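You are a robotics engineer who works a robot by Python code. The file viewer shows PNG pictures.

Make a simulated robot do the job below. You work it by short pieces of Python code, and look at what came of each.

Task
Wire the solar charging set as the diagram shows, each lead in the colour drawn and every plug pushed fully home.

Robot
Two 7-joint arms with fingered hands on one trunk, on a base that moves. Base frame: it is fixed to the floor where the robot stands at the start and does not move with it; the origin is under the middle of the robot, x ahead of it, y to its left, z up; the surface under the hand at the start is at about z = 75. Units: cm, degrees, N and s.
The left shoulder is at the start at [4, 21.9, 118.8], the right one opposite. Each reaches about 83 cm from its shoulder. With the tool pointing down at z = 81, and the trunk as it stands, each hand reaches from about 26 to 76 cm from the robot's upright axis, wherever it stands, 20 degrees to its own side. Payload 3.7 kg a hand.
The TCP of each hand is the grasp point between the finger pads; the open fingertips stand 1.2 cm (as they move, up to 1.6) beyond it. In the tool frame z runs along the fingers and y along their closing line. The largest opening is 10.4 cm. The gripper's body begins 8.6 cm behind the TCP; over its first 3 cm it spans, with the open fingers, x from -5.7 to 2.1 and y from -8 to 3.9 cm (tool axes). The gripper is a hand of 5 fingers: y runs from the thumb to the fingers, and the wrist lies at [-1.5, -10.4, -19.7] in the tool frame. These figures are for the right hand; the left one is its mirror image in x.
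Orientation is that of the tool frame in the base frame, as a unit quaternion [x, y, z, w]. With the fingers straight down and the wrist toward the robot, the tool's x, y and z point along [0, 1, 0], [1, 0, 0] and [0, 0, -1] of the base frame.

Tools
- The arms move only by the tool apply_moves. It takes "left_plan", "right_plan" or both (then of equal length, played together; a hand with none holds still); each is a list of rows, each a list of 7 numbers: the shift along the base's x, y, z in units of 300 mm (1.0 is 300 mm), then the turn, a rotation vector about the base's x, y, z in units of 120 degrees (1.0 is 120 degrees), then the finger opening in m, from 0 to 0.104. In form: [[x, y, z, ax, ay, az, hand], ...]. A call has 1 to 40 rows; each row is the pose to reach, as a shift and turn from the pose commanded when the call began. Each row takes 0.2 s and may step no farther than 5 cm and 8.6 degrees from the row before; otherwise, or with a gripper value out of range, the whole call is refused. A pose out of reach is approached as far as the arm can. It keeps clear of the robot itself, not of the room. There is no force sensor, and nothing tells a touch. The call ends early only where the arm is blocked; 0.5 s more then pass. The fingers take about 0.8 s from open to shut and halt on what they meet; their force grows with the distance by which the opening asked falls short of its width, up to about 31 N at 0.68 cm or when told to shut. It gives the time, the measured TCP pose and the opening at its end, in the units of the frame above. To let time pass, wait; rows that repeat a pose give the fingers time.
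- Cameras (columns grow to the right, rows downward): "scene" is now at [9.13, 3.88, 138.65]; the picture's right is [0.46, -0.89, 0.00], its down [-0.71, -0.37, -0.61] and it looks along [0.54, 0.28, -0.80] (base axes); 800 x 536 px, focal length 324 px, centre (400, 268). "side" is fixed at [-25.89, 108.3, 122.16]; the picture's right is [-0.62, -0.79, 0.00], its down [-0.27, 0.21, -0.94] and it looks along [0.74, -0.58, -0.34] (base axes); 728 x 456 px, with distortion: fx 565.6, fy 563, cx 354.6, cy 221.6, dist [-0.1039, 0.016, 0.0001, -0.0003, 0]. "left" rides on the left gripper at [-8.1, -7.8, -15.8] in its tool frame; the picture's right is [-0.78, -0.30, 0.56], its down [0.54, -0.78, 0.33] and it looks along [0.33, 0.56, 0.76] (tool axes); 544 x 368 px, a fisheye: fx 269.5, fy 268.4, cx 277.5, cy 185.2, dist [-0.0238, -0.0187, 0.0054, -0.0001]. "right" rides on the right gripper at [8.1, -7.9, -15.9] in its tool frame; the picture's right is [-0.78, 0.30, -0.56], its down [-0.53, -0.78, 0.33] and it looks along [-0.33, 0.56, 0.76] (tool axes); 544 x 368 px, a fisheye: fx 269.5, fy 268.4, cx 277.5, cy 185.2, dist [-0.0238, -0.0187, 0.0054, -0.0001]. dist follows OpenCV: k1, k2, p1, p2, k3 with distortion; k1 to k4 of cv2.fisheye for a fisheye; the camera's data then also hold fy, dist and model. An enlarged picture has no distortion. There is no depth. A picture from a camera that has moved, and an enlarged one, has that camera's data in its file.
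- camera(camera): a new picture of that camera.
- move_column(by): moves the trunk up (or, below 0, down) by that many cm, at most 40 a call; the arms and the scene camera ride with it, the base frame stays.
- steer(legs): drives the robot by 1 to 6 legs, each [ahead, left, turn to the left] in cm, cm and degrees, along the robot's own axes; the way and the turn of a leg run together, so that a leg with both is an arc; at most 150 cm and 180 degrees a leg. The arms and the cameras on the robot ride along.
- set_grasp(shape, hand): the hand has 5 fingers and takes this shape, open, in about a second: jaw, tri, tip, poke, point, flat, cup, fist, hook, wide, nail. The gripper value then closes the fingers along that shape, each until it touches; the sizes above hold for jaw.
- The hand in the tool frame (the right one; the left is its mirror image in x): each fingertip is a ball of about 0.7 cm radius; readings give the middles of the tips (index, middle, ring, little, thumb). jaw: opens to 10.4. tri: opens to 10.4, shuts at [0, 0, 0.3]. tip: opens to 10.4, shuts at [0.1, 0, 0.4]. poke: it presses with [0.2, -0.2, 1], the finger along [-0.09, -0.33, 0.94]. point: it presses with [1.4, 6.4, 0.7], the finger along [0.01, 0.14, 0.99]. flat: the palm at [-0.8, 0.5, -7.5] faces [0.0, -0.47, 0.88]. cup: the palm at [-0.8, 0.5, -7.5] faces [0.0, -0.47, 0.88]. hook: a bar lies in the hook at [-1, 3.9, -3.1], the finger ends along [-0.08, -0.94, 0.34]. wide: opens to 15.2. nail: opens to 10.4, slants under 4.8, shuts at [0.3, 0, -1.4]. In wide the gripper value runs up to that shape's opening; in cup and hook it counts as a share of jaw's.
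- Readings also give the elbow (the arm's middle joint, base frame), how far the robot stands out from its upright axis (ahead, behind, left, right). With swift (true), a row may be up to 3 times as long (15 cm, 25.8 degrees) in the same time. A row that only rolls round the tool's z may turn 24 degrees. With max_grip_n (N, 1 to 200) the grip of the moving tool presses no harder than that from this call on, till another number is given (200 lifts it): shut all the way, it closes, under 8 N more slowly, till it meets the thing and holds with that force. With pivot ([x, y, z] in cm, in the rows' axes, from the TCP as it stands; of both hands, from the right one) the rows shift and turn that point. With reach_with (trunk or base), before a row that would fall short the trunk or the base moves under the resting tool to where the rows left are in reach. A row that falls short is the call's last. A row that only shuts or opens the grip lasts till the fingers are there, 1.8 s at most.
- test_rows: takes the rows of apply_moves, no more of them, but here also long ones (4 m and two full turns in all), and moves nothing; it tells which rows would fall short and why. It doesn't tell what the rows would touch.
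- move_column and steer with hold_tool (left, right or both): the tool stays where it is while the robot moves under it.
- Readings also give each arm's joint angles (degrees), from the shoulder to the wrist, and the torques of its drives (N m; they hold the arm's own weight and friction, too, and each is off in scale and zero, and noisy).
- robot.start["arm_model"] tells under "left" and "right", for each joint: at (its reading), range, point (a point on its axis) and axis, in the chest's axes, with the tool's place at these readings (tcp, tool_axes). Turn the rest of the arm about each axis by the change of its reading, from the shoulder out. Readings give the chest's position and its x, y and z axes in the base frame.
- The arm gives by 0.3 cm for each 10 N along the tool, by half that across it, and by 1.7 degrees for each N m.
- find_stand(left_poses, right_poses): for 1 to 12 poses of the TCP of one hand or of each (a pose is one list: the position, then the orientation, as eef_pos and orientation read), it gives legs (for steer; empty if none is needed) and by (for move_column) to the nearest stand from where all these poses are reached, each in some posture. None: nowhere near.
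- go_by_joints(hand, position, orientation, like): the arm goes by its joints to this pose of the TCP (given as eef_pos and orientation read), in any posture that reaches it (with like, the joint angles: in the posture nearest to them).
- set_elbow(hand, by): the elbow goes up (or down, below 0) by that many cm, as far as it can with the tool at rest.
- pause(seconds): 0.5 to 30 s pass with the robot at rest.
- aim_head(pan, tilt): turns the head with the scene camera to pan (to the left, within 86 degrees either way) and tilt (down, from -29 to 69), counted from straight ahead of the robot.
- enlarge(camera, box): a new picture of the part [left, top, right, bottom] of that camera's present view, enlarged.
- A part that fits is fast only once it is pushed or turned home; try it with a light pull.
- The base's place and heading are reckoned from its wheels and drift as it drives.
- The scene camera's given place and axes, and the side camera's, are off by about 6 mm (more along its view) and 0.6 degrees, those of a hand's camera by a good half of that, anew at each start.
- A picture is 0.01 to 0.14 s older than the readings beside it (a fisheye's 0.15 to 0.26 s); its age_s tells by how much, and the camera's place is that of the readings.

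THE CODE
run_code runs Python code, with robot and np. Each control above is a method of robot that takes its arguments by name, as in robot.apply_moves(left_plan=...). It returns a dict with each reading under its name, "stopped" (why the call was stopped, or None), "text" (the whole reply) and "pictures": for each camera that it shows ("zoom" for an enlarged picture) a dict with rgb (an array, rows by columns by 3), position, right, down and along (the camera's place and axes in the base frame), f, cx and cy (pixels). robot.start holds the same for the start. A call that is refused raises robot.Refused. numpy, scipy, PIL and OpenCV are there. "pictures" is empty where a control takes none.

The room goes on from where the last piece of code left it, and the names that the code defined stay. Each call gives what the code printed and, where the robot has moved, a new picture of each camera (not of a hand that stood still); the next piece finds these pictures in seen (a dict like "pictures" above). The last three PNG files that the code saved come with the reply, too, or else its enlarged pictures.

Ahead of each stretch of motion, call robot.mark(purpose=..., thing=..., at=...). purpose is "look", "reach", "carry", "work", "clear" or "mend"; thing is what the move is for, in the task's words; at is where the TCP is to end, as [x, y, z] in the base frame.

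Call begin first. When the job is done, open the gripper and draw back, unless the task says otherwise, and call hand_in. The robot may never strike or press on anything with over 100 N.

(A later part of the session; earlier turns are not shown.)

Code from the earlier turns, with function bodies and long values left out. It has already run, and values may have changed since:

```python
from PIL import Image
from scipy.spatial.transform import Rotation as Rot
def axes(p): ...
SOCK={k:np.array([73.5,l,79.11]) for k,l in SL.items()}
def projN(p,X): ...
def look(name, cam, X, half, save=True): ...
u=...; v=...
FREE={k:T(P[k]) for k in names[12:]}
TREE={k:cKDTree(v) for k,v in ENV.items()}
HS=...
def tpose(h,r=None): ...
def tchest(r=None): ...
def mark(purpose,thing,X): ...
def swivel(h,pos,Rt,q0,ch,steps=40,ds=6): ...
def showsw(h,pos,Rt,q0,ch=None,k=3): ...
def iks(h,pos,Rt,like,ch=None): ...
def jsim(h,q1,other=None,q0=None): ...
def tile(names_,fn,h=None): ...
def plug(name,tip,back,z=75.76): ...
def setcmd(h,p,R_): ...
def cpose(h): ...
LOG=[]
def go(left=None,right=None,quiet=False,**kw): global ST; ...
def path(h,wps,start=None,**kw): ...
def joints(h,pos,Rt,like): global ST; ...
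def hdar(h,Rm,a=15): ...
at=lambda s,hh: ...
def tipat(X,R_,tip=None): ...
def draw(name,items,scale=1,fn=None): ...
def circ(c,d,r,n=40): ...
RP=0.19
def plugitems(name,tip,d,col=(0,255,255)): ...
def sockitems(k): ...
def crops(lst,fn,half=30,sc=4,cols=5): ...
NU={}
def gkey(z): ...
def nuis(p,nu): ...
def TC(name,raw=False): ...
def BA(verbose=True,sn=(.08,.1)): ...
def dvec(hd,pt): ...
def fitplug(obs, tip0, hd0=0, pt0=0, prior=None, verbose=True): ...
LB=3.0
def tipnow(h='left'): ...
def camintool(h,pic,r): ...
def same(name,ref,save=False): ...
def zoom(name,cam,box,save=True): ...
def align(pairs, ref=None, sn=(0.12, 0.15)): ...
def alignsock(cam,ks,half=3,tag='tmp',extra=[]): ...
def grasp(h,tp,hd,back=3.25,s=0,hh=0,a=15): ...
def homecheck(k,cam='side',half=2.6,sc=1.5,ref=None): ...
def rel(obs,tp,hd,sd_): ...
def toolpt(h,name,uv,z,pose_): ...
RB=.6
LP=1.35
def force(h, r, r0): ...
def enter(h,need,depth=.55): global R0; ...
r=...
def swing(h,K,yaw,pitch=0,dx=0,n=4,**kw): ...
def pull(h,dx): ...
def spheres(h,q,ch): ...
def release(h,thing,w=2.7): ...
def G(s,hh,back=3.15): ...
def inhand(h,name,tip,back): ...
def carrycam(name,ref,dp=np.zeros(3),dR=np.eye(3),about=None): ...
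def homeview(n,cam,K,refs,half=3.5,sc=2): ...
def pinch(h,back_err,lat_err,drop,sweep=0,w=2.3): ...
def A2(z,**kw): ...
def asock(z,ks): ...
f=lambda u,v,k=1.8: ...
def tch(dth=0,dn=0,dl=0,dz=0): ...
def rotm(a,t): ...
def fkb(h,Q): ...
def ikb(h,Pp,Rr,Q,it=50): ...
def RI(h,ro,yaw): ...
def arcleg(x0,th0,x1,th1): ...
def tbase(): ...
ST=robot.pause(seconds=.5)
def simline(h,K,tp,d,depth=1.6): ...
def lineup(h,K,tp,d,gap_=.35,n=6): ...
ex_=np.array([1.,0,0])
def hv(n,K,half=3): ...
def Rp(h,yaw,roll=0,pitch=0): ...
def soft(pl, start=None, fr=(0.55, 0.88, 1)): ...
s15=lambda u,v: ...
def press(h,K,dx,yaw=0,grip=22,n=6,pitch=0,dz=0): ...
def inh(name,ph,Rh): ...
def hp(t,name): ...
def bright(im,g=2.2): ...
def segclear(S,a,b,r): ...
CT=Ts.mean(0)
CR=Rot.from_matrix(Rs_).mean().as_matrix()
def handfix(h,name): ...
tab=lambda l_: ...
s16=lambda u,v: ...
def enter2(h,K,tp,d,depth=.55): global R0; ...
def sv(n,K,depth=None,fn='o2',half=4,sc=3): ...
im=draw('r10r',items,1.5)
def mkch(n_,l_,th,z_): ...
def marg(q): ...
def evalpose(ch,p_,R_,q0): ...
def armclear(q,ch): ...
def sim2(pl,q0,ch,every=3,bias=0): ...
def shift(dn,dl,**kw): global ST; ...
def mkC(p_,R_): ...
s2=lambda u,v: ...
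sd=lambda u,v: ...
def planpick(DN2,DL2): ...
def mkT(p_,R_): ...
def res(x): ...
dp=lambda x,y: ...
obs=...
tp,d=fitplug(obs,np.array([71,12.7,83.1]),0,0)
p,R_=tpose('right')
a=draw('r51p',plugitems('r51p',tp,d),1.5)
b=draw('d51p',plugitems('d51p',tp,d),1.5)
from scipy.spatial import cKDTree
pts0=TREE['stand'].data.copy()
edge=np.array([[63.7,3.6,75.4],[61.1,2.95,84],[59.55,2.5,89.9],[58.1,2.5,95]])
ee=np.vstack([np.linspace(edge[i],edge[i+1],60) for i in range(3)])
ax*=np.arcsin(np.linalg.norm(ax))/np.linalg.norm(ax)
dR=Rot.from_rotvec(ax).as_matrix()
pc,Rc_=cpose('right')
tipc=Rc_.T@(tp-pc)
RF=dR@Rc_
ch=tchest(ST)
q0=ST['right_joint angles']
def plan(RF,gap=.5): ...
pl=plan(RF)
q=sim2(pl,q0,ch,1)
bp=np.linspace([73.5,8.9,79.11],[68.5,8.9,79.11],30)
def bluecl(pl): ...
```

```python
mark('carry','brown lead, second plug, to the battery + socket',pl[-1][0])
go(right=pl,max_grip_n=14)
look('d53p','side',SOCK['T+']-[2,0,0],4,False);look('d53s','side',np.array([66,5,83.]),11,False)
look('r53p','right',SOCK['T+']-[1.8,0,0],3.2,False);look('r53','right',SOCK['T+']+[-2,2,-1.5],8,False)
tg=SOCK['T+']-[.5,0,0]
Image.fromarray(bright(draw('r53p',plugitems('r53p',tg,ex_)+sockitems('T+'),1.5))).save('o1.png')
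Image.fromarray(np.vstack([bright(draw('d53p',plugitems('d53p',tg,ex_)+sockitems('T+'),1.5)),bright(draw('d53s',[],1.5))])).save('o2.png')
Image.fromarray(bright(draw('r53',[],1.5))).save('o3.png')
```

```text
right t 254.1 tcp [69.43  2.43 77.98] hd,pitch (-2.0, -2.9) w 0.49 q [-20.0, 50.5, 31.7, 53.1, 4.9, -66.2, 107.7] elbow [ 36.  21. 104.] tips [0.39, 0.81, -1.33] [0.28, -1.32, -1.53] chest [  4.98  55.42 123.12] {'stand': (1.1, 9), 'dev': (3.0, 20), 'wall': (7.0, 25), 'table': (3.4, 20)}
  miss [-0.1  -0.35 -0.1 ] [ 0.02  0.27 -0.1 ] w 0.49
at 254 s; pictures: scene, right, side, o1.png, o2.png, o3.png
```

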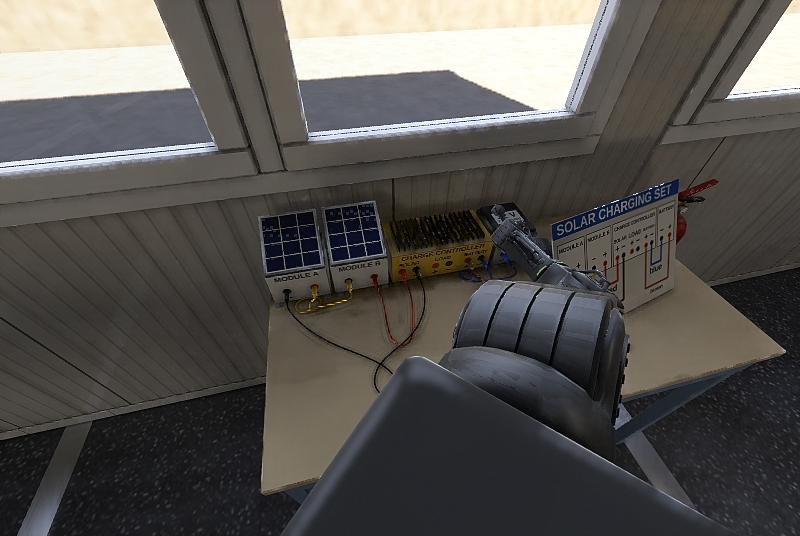

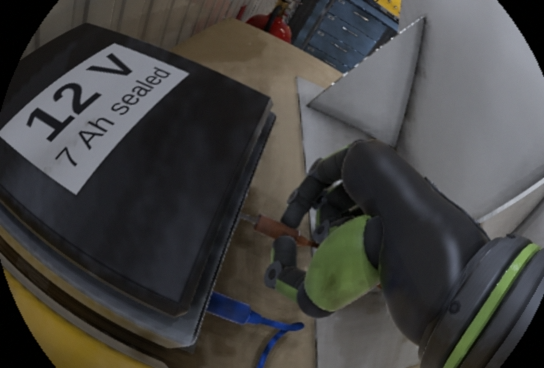

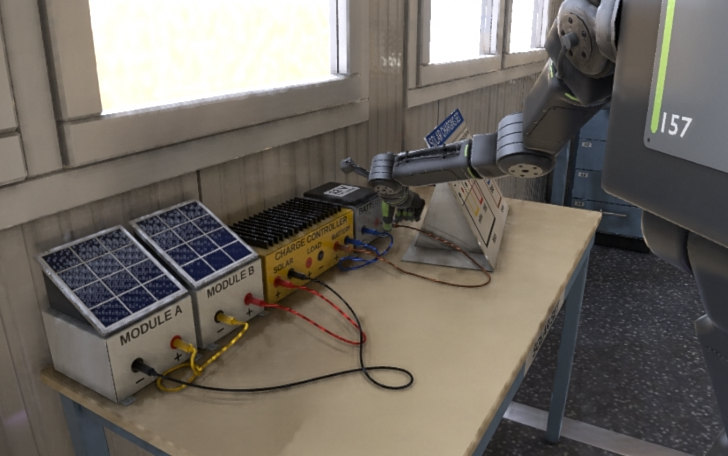

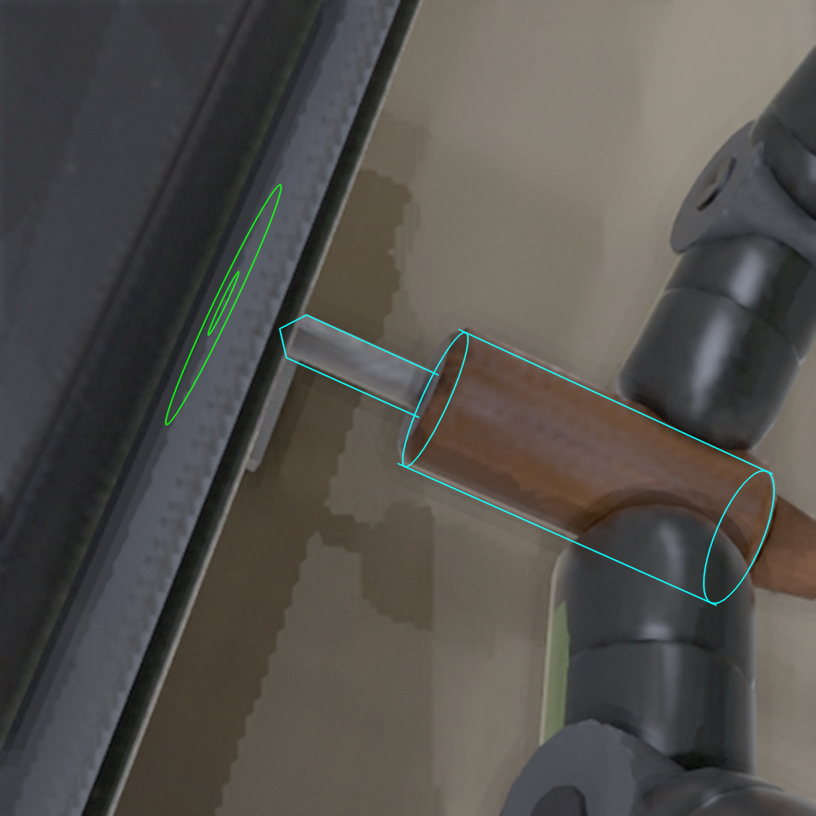

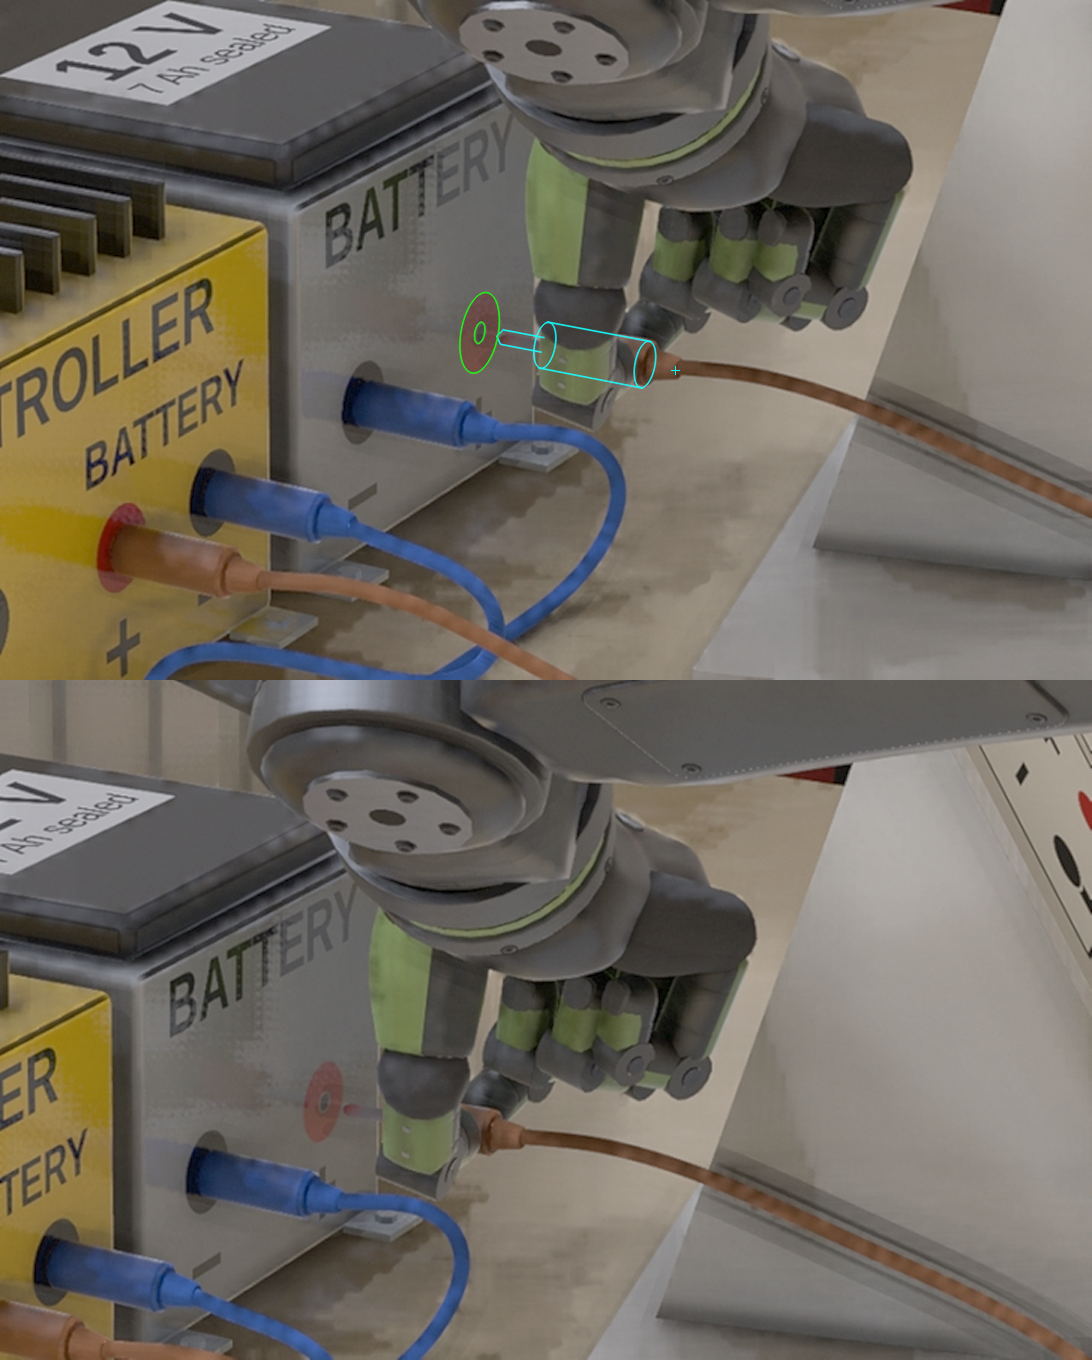

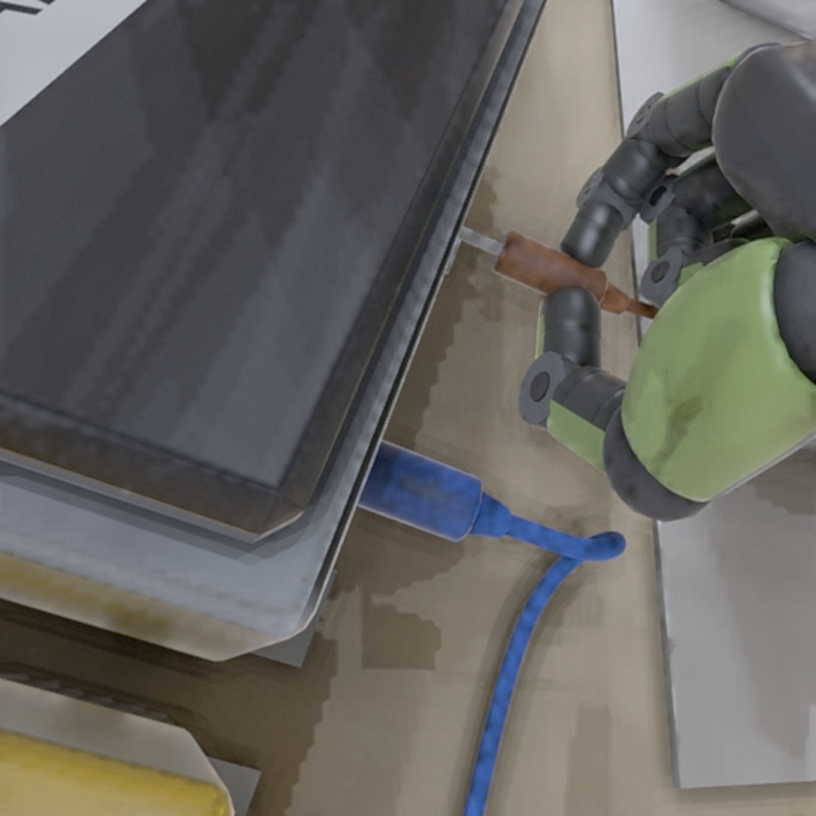

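```python
r=robot.camera(camera='right');print(tpose('right',r)[0],tpose('right')[0],cpose('right')[0], r['pictures']['right'].get('age_s'))
look('r54p','right',SOCK['T+']-[1.8,0,0],3.2,False);look('r54','right',np.array([71.5,9,77.5]),5,False)
look('d54p','side',SOCK['T+']-[2,0,0],3,False)
print(gkey('r54'),gkey('r53'),NU[gkey('r54')] if gkey('r54') in NU else None)
its=[(np.array([[72.09,l_,75.29]]),(255,0,0)) for l_ in(.83-.92,.83+.92,10.96-.92,10.96+.92,14.43-.92,14.43+.92)]
Image.fromarray(bright(draw('r54',its+plugitems('r54',SOCK['T-']+[LP,0,0],ex_),2))).save('o1.png')
Image.fromarray(bright(draw('r54p',its,2))).save('o2.png')
im=draw('d54p',[],4);u,v=(projN(TC('d54p'),SOCK['T+']-[2,0,0])[0]*4).astype(int);print(u-800,v-400,projN(TC('d54p'),SOCK['T+'])[0]*4)
Image.fromarray(bright(im[v-400:v+400,u-800:u+900])).save('o3.png')
```

```text
Traceback (most recent call last):
  File "code197", line 1, in <module>
    r=robot.camera(camera='right');print(tpose('right',r)[0],tpose('right')[0],cpose('right')[0], r['pictures']['right'].get('age_s'))
                                         ~~~~~^^^^^^^^^^^
  File "code19", line 30, in tpose
    r=ST if r is None else r;Rm,t=b2t();return Rm@np.array(r[h+'_eef_pos'])+t,Rm@Rot.from_quat(r[h+'_orientation']).as_matrix()
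                                                           ~^^^^^^^^^^^^^^
KeyError: 'right_eef_pos'
at 254 s; pictures: none, as the robot has not moved
```

```python
print(r.keys(), r['pictures']['right'].get('age_s'))
look('r54p','right',SOCK['T+']-[1.8,0,0],3.2,False);look('r54','right',np.array([71.5,9,77.5]),5,False)
look('d54p','side',SOCK['T+']-[2,0,0],3,False)
print(gkey('r54'),gkey('r53'),NU[gkey('r54')] if gkey('r54') in NU else None)
its=[(np.array([[72.09,l_,75.29]]),(255,0,0)) for l_ in(.83-.92,.83+.92,10.96-.92,10.96+.92,14.43-.92,14.43+.92)]
Image.fromarray(bright(draw('r54',its+plugitems('r54',SOCK['T-']+[LP,0,0],ex_),2))).save('o1.png')
Image.fromarray(bright(draw('r54p',its,2))).save('o2.png')
im=draw('d54p',[],4);u,v=(projN(TC('d54p'),SOCK['T+']-[2,0,0])[0]*4).astype(int);print(u-800,v-400,projN(TC('d54p'),SOCK['T+'])[0]*4)
Image.fromarray(bright(im[v-400:v+400,u-800:u+900])).save('o3.png')
```

```text
dict_keys(['stopped', 'text', 'taken', 'pictures']) 0.213
('right', 6, (np.float64(64.43), np.float64(36.6), np.float64(93.58))) ('right', 6, (np.float64(64.43), np.float64(36.6), np.float64(93.58))) [0. 0. 0. 0. 0. 0.]
659 520 [1277.35  885.61]
at 254 s; pictures: o1.png, o2.png, o3.png
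```

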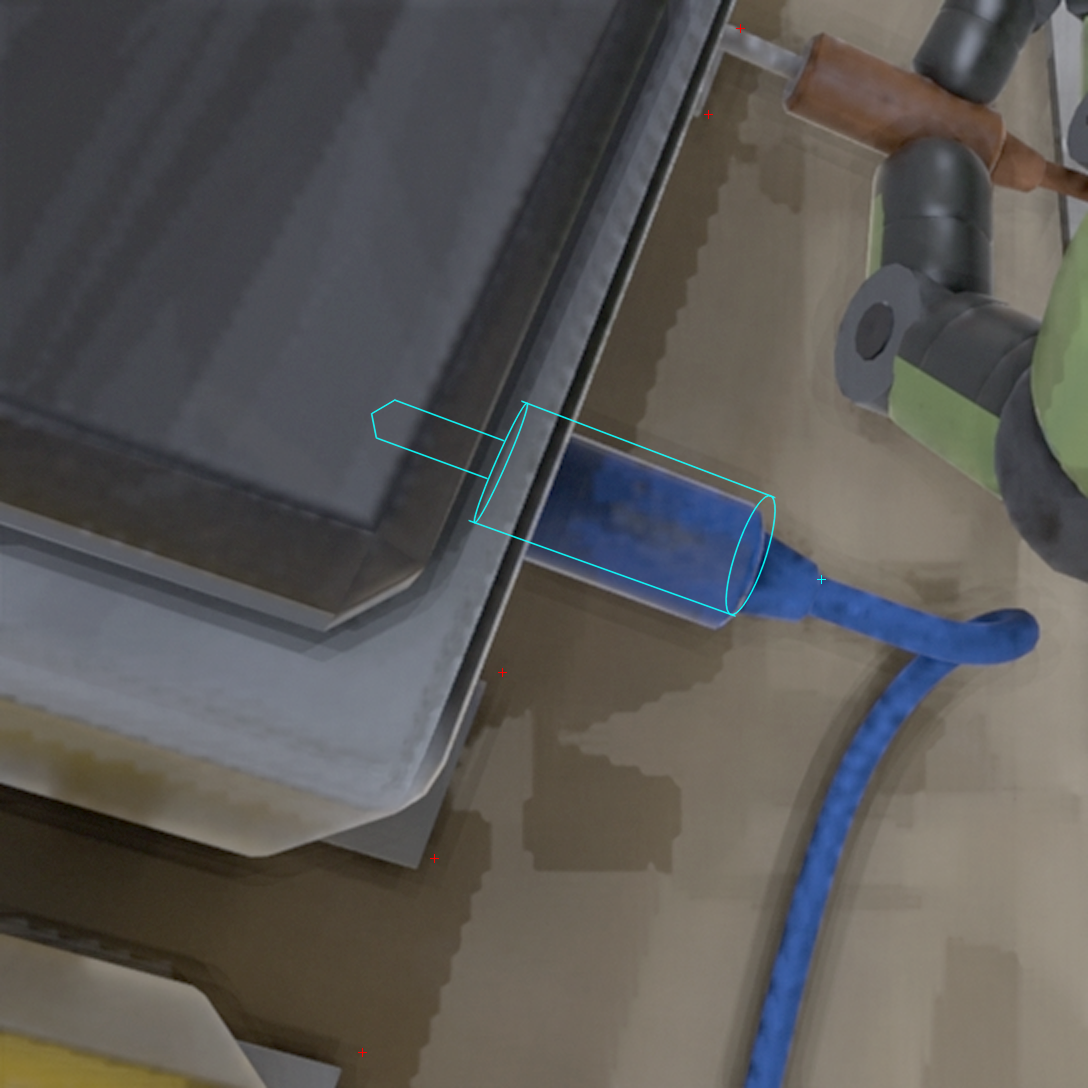

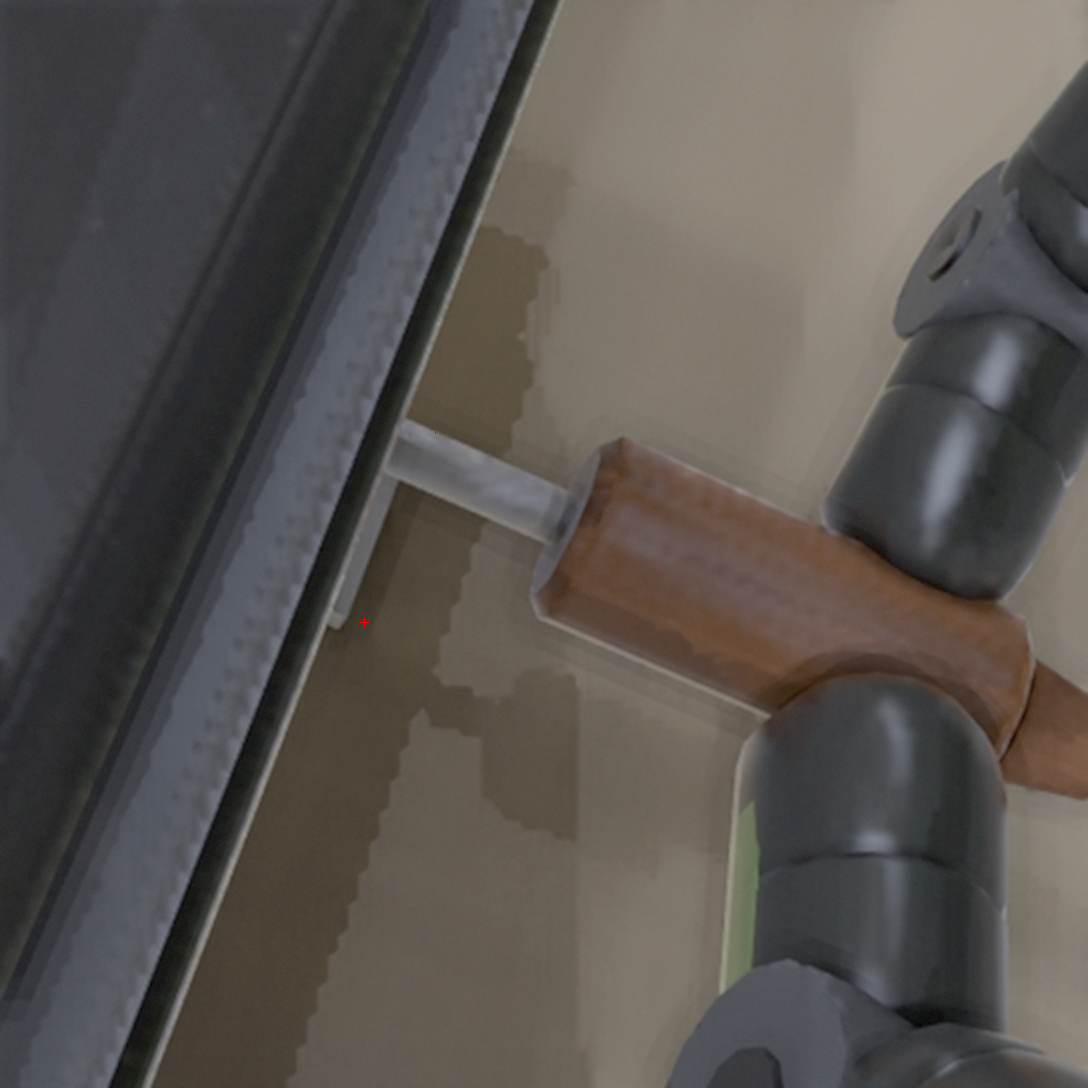

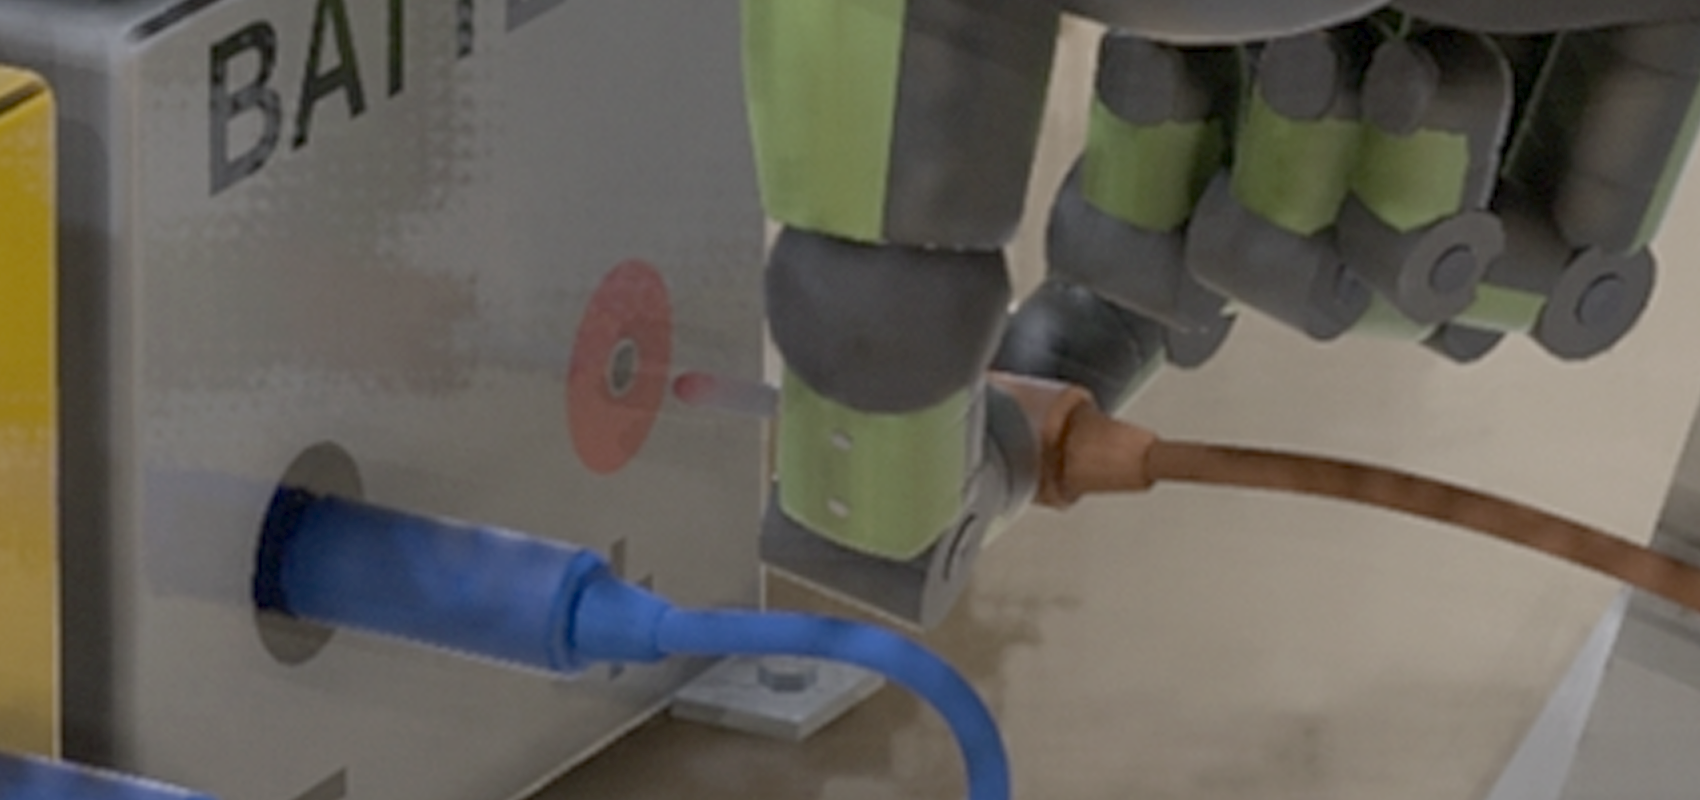

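```python
o=TC('r54')['position'];b=SOCK['T-']-[LB,0,0];s_=np.cross(ex_,b-o);s_/=np.linalg.norm(s_)
c1,c2=b+RB*s_,b-RB*s_
u1,u2=projN(TC('r54',True),c1)[0],projN(TC('r54',True),c2)[0];print(u1*2,u2*2)
off=np.array([-11,14])/2
align([('r54',np.array([72.09,10.96-.92,75.29]),np.array(s2(486,682))),('r54',np.array([72.09,10.96+.92,75.29]),np.array(s2(417,868))),('r54',np.array([72.09,14.43-.92,75.29]),np.array(s2(341,1068))),('r54p',np.array([72.09,.83+.92,75.29]),np.array(s2(341,628))),('r54',c1,u1+off),('r54',c2,u2+off)])
d4=lambda x,y:((x+659+.5)/4-.5-.6,(y+520+.5)/4-.5-.3)
obs=[('r54p','e',RB,*s2(*p_)) for p_ in[(640,444),(740,487),(810,520),(1020,617),(550,622),(660,668),(760,712)]]+[('r54p','pt',LP,*s2(568,522)),('r54p','pt',.6,*s2(456,473))]
obs=obs[:-1]+[('r54p','e',RP,*s2(*p_)) for p_ in[(420,423),(560,487),(400,478),(540,540)]]
obs+=[('d54p','pt',0,*d4(672,385)),('d54p','pt',5.15,*d4(1150,460)),('d54p','e',RB,*d4(1010,374)),('d54p','e',RB,*d4(1045,505))]
tp,d=fitplug(obs,SOCK['T+']-[.5,0,0],0,0)
print('need',SOCK['T+']-tp)
Image.fromarray(bright(draw('r54',its+plugitems('r54',SOCK['T-']+[LP,0,0],ex_)+plugitems('r54',tp,d),2))).save('o1.png')
Image.fromarray(bright(draw('r54p',its+plugitems('r54p',tp,d)+sockitems('T+'),2))).save('o2.png')
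im=draw('d54p',plugitems('d54p',tp,d)+sockitems('T+'),4);Image.fromarray(bright(im[v-400:v+400,u-800:u+900])).save('o3.png')
```

```text
[734.22 615.01] [773.87 496.53]
align r54 [-0.01 -0.19 -0.04  0.14  0.4   0.05] res 0.034
tip [73.04  2.65 78.97] hd,pitch [ 0.01 -1.69] rscale 1.008 +- [0.02 0.03 0.03 0.57 0.54] maxres 2.5
need [0.46 0.24 0.14]
at 254 s; pictures: o1.png, o2.png, o3.png
```

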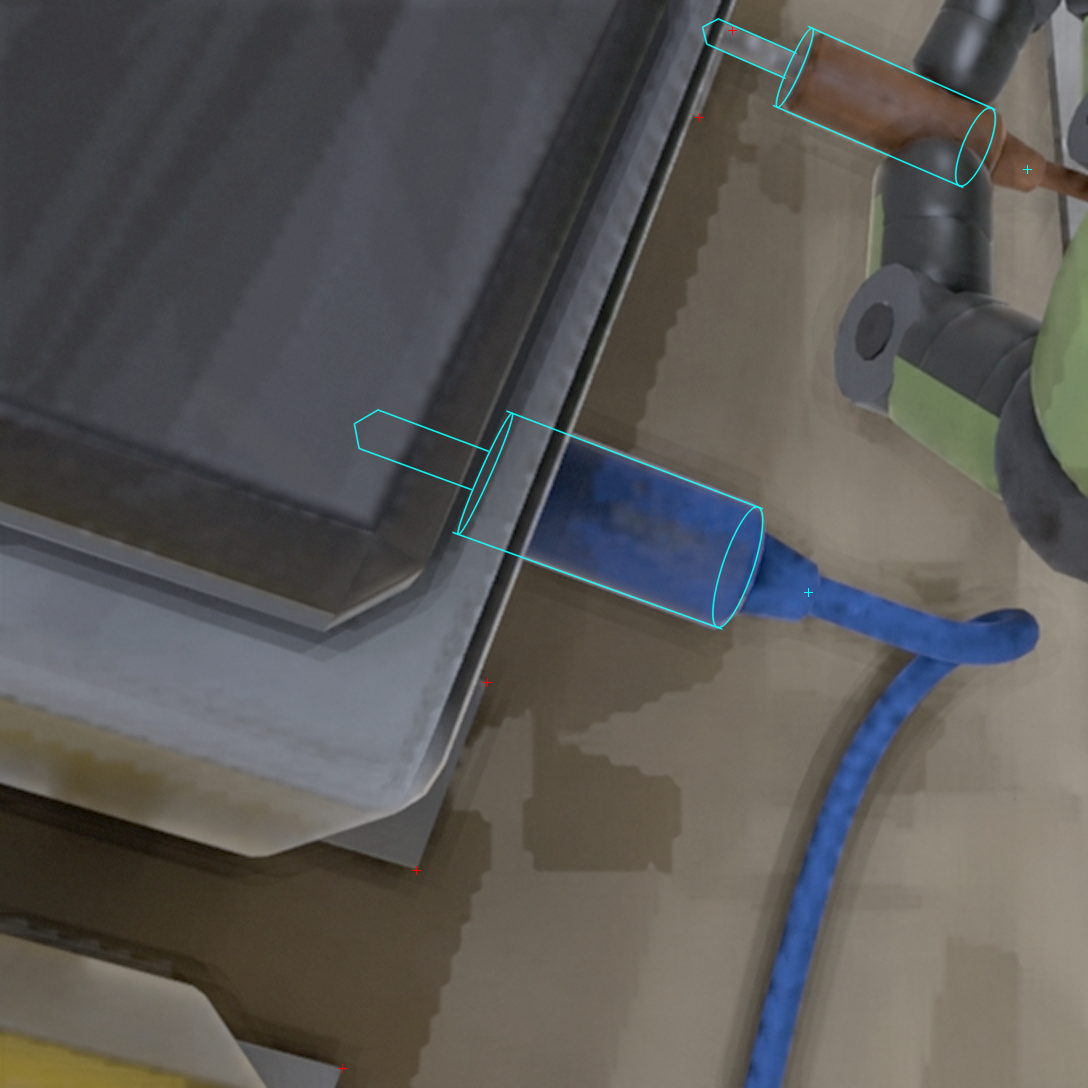

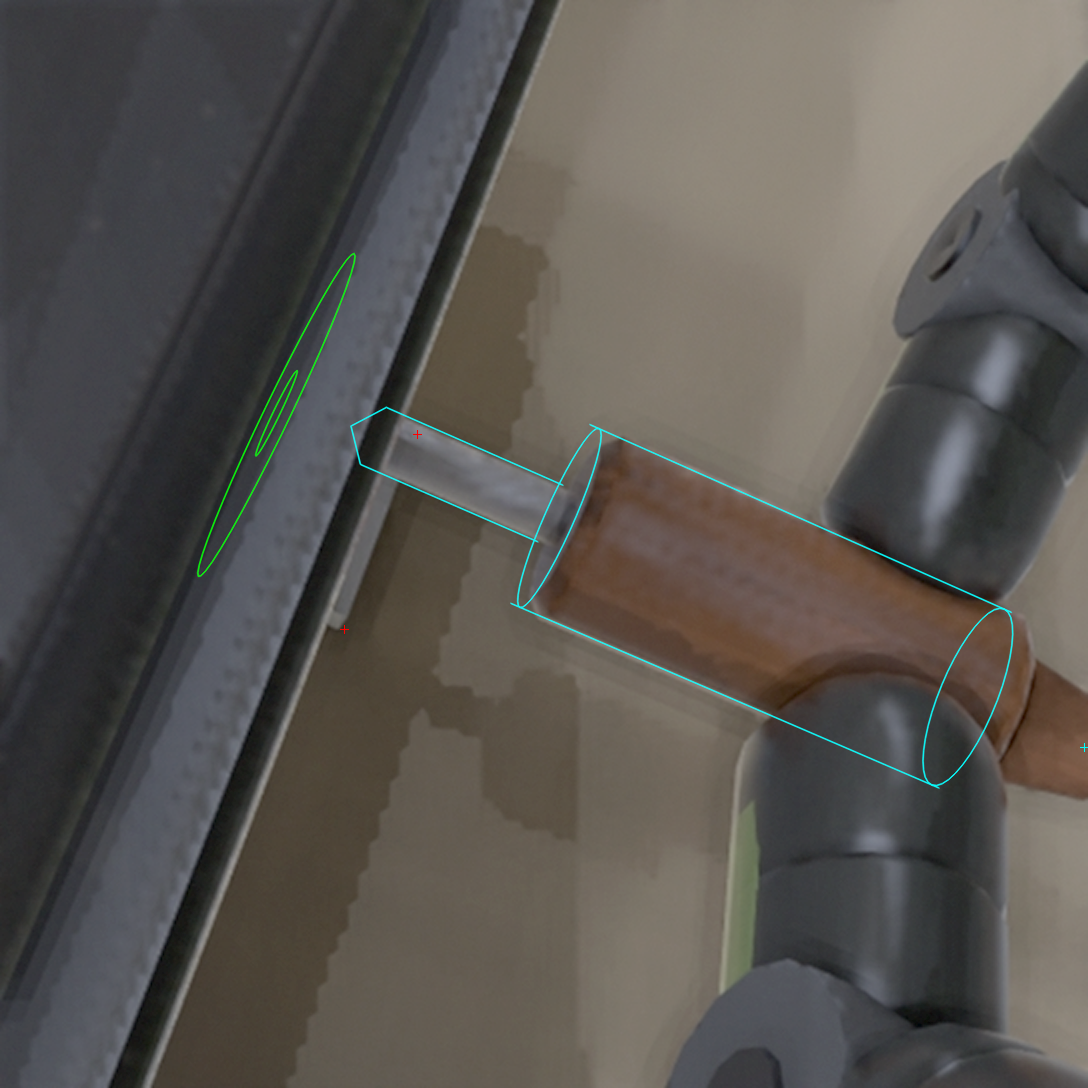

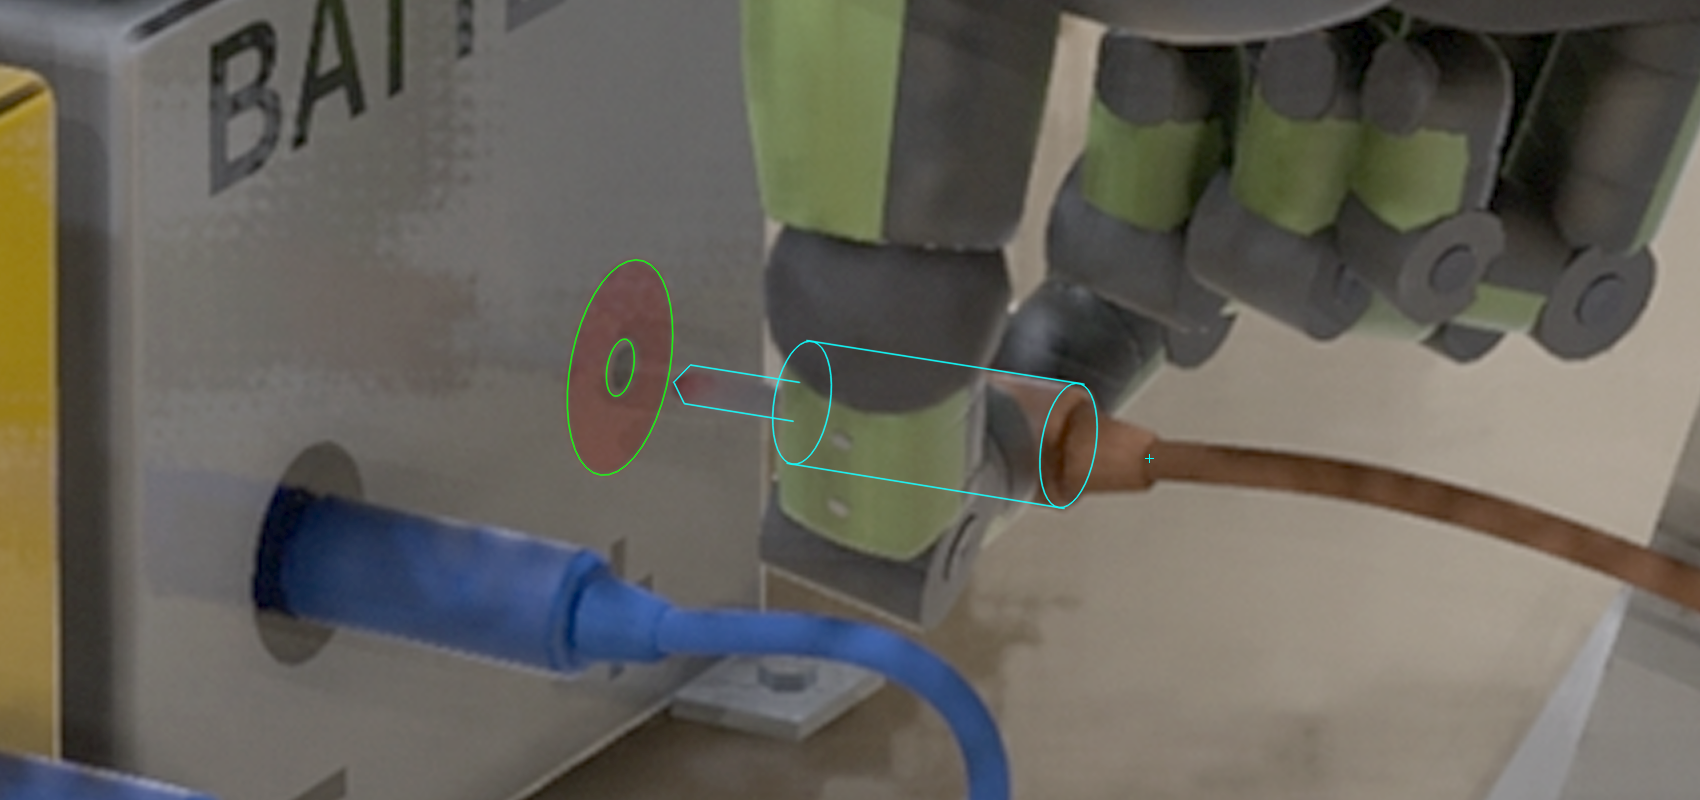

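```python
a=TC('r54',True);Rh=axes(a)@CR.T;ph=a['position']-Rh@CT
print('raw cam ->tcp',ph,'ST',tpose('right')[0],'cmd',cpose('right')[0],'aligned',handfix('right','r54')[0])
a=TC('r51',True);Rh=axes(a)@CR.T;print('r51 raw',a['position']-Rh@CT,'aligned',handfix('right','r51')[0],'ST',tpose('right',LOG[-2])[0])
print(tchest(LOG[-2])[0],tchest(ST)[0])
print(r['text'][:900]);print(r['taken'])
print(ST['text'][:1500])
```

```text
raw cam ->tcp [69.46  2.49 78.04] ST [69.43  2.43 77.98] cmd [69.52  2.78 78.08] aligned [69.35  2.33 78.02]
r51 raw [67.6  12.2  81.94] aligned [67.51 12.3  81.89] ST [67.47 12.21 81.93]
[  4.96  55.45 123.15] [  4.98  55.42 123.12]
taken

t: 254.1
left_eef_pos: [-19.79, 96.1, 92.08]
left_orientation: [0.421, 0.88, -0.095, 0.196]
left_width: 2.68
left_shape: nail
left_fingertips: [[-0.23, 2.15, -1.39], [0.78, -0.43, -4.71], [2.54, -0.74, -5.63], [3.69, -0.88, -6.15], [-0.27, -2.1, -1.51]]
left_joint angles: [-7.8, 64.3, -5.6, 122.4, 80.5, -52.7, 9.5]
left_joint torques: [7.14, 12.21, 5.15, 2.94, 0.28, 1.16, 0.05]
left_elbow: [-58.39, 80.46, 108.72]
right_eef_pos: [63.28, 24.89, 77.86]
right_orientation: [0.978, 0.161, 0.117, 0.07]
right_width: 0.49
right_shape: nail
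right_fingertips: [[0.39, 0.81, -1.33], [-0.81, -0.37, -5.89], [-2.45, -0.43, -6.59], [-3.63, -0.6, -7.01], [0.28, -1.32, -1.53]]
right_joint angles: [-20.0, 50.5, 31.7, 53.1, 4.9, -66.2, 107.7]
right_joint torques: [-0.37, 17.65, 2.84, 3.16, -0.94, -0.19, -0.09]
right_elbow: [26.16, 31.17, 104.25]
right joints allow a turn about the tool's z of: [30.0, -120.0]
trunk travel left (down, up): [-46.8, 0.3]
robot x, y, heading: [-14.79, 53.95, 62.8]
stands out: [42.1, 29.3, 58.1, 86.5]
chest position: [-14.99, 53.79, 123.0]
chest axes: [[0.4549, 0.8905, 0.0], [-0.8905, 0.4549, 0.001], [0.0009, -0.0004, 1.0]]
head pan, tilt: [-58.1, 46.0]
at 254 s; pictures: none, as the robot has not moved
```

```python
align([('r54',np.array([72.09,10.96-.92,75.29]),np.array(s2(486,682))),('r54',np.array([72.09,10.96+.92,75.2]),np.array(s2(417,868))),('r54',np.array([72.09,14.43-.92,75.29]),np.array(s2(341,1068))),('r54p',np.array([72.09,.83+.92,75.13]),np.array(s2(341,628))),('r54',c1,u1+off),('r54',c2,u2+off)])
obs2=obs+[('r54p','pt',LP+.06,*s2(579,522))]*3+[('r54p','pt',LP+LB-.06,*s2(986,704))]*3
tp,d=fitplug(obs2,SOCK['T+']-[.5,0,0],0,0)
print('need',SOCK['T+']-tp)
Image.fromarray(bright(draw('r54p',its+plugitems('r54p',tp,d)+sockitems('T+'),2))).save('o2.png')
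im=draw('d54p',plugitems('d54p',tp,d)+sockitems('T+'),4);Image.fromarray(bright(im[v-400:v+400,u-800:u+900])).save('o3.png')
```

```text
align r54 [-0.06 -0.27 -0.1   0.39  0.29  0.09] res 0.039
tip [72.97  2.74 79.02] hd,pitch [-0.02 -1.6 ] rscale 1.001 +- [0.02 0.03 0.03 0.53 0.53] maxres 1.7
need [0.53 0.15 0.09]
at 254 s; pictures: o2.png, o3.png
```

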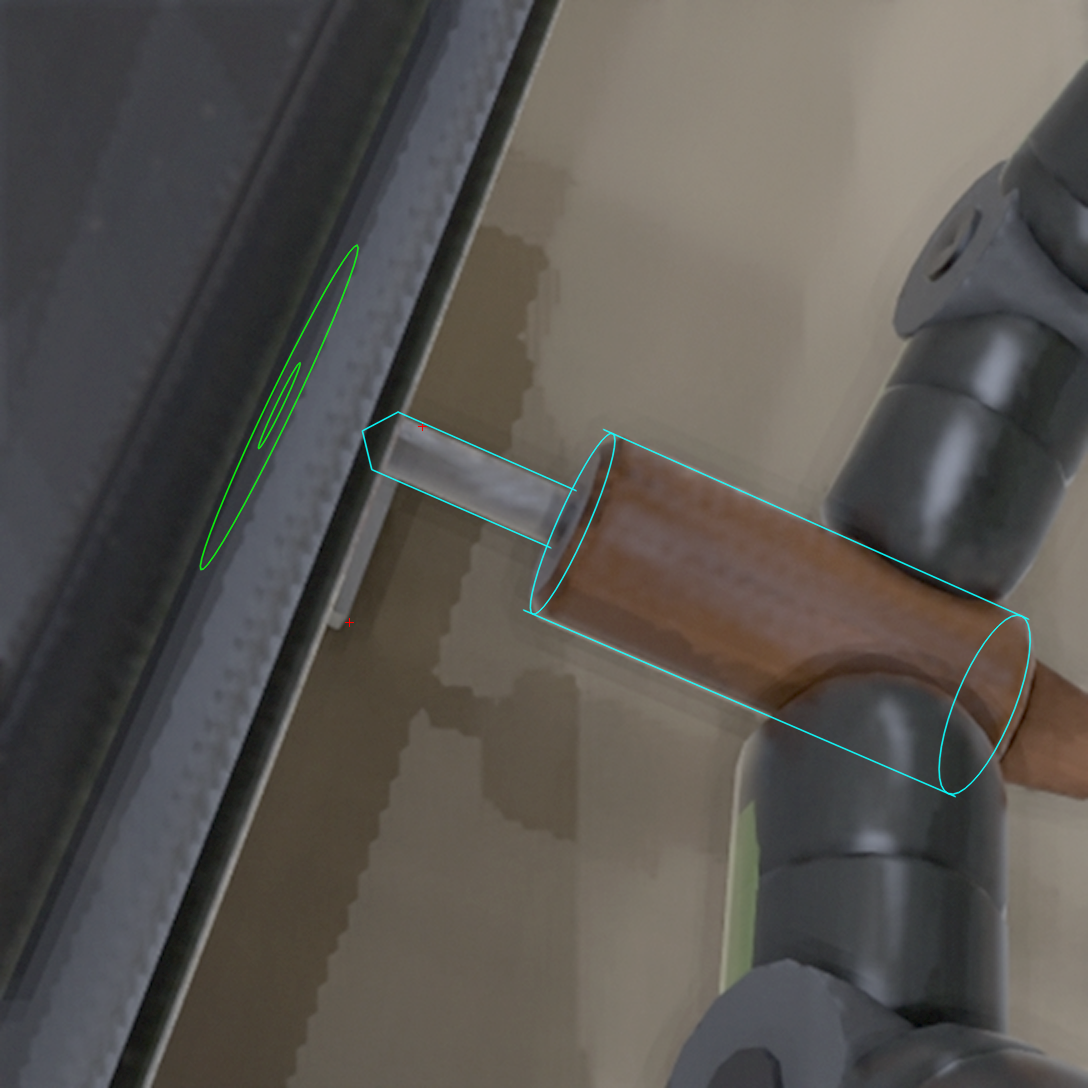

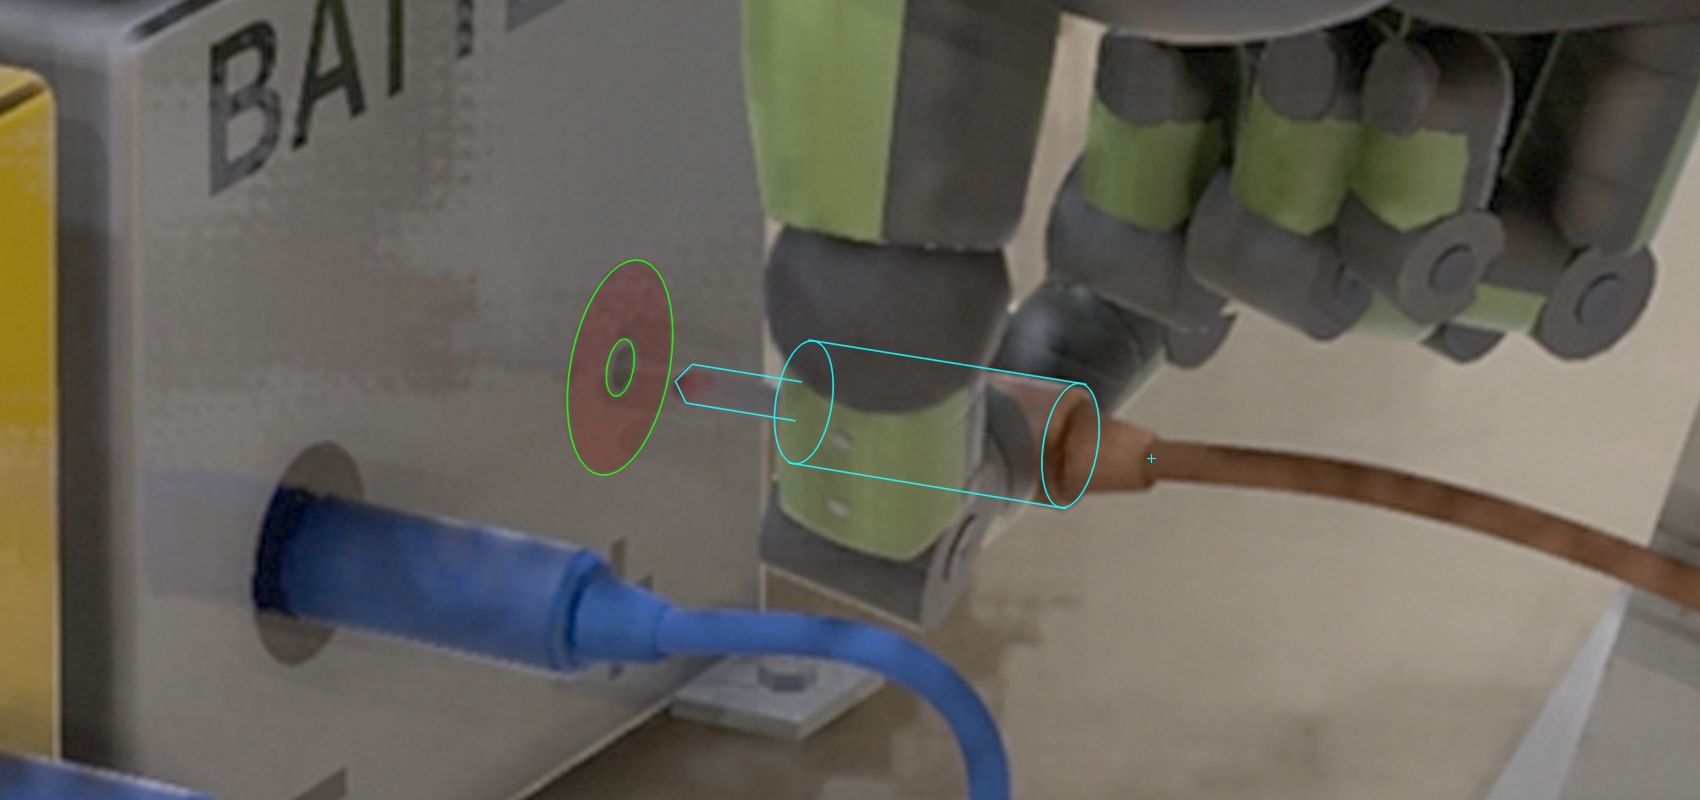

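```python
tp=np.array([72.96,2.76,79.02])
pc,Rc_=cpose('right');mark('work','brown lead, push second plug home in the battery + socket',pc+[1.9,.1,.1])
F=enter2('right','T+',tp,d)
sv('d55','T+',depth=.45,half=3,sc=4)
look('r55p','right',SOCK['T+']-[1.8,0,0],3.2,False);Image.fromarray(bright(draw('r55p',plugitems('r55p',SOCK['T+']+[.45,0,0],ex_),1.5))).save('o1.png')
```

```text
miss [-0.08 -0.31 -0.21] [-0.27  0.15 -0.19] w 0.49
force [ 4.17 -0.5  -1.29]
at 255 s; pictures: scene, right, side, o2.png, o1.png
```

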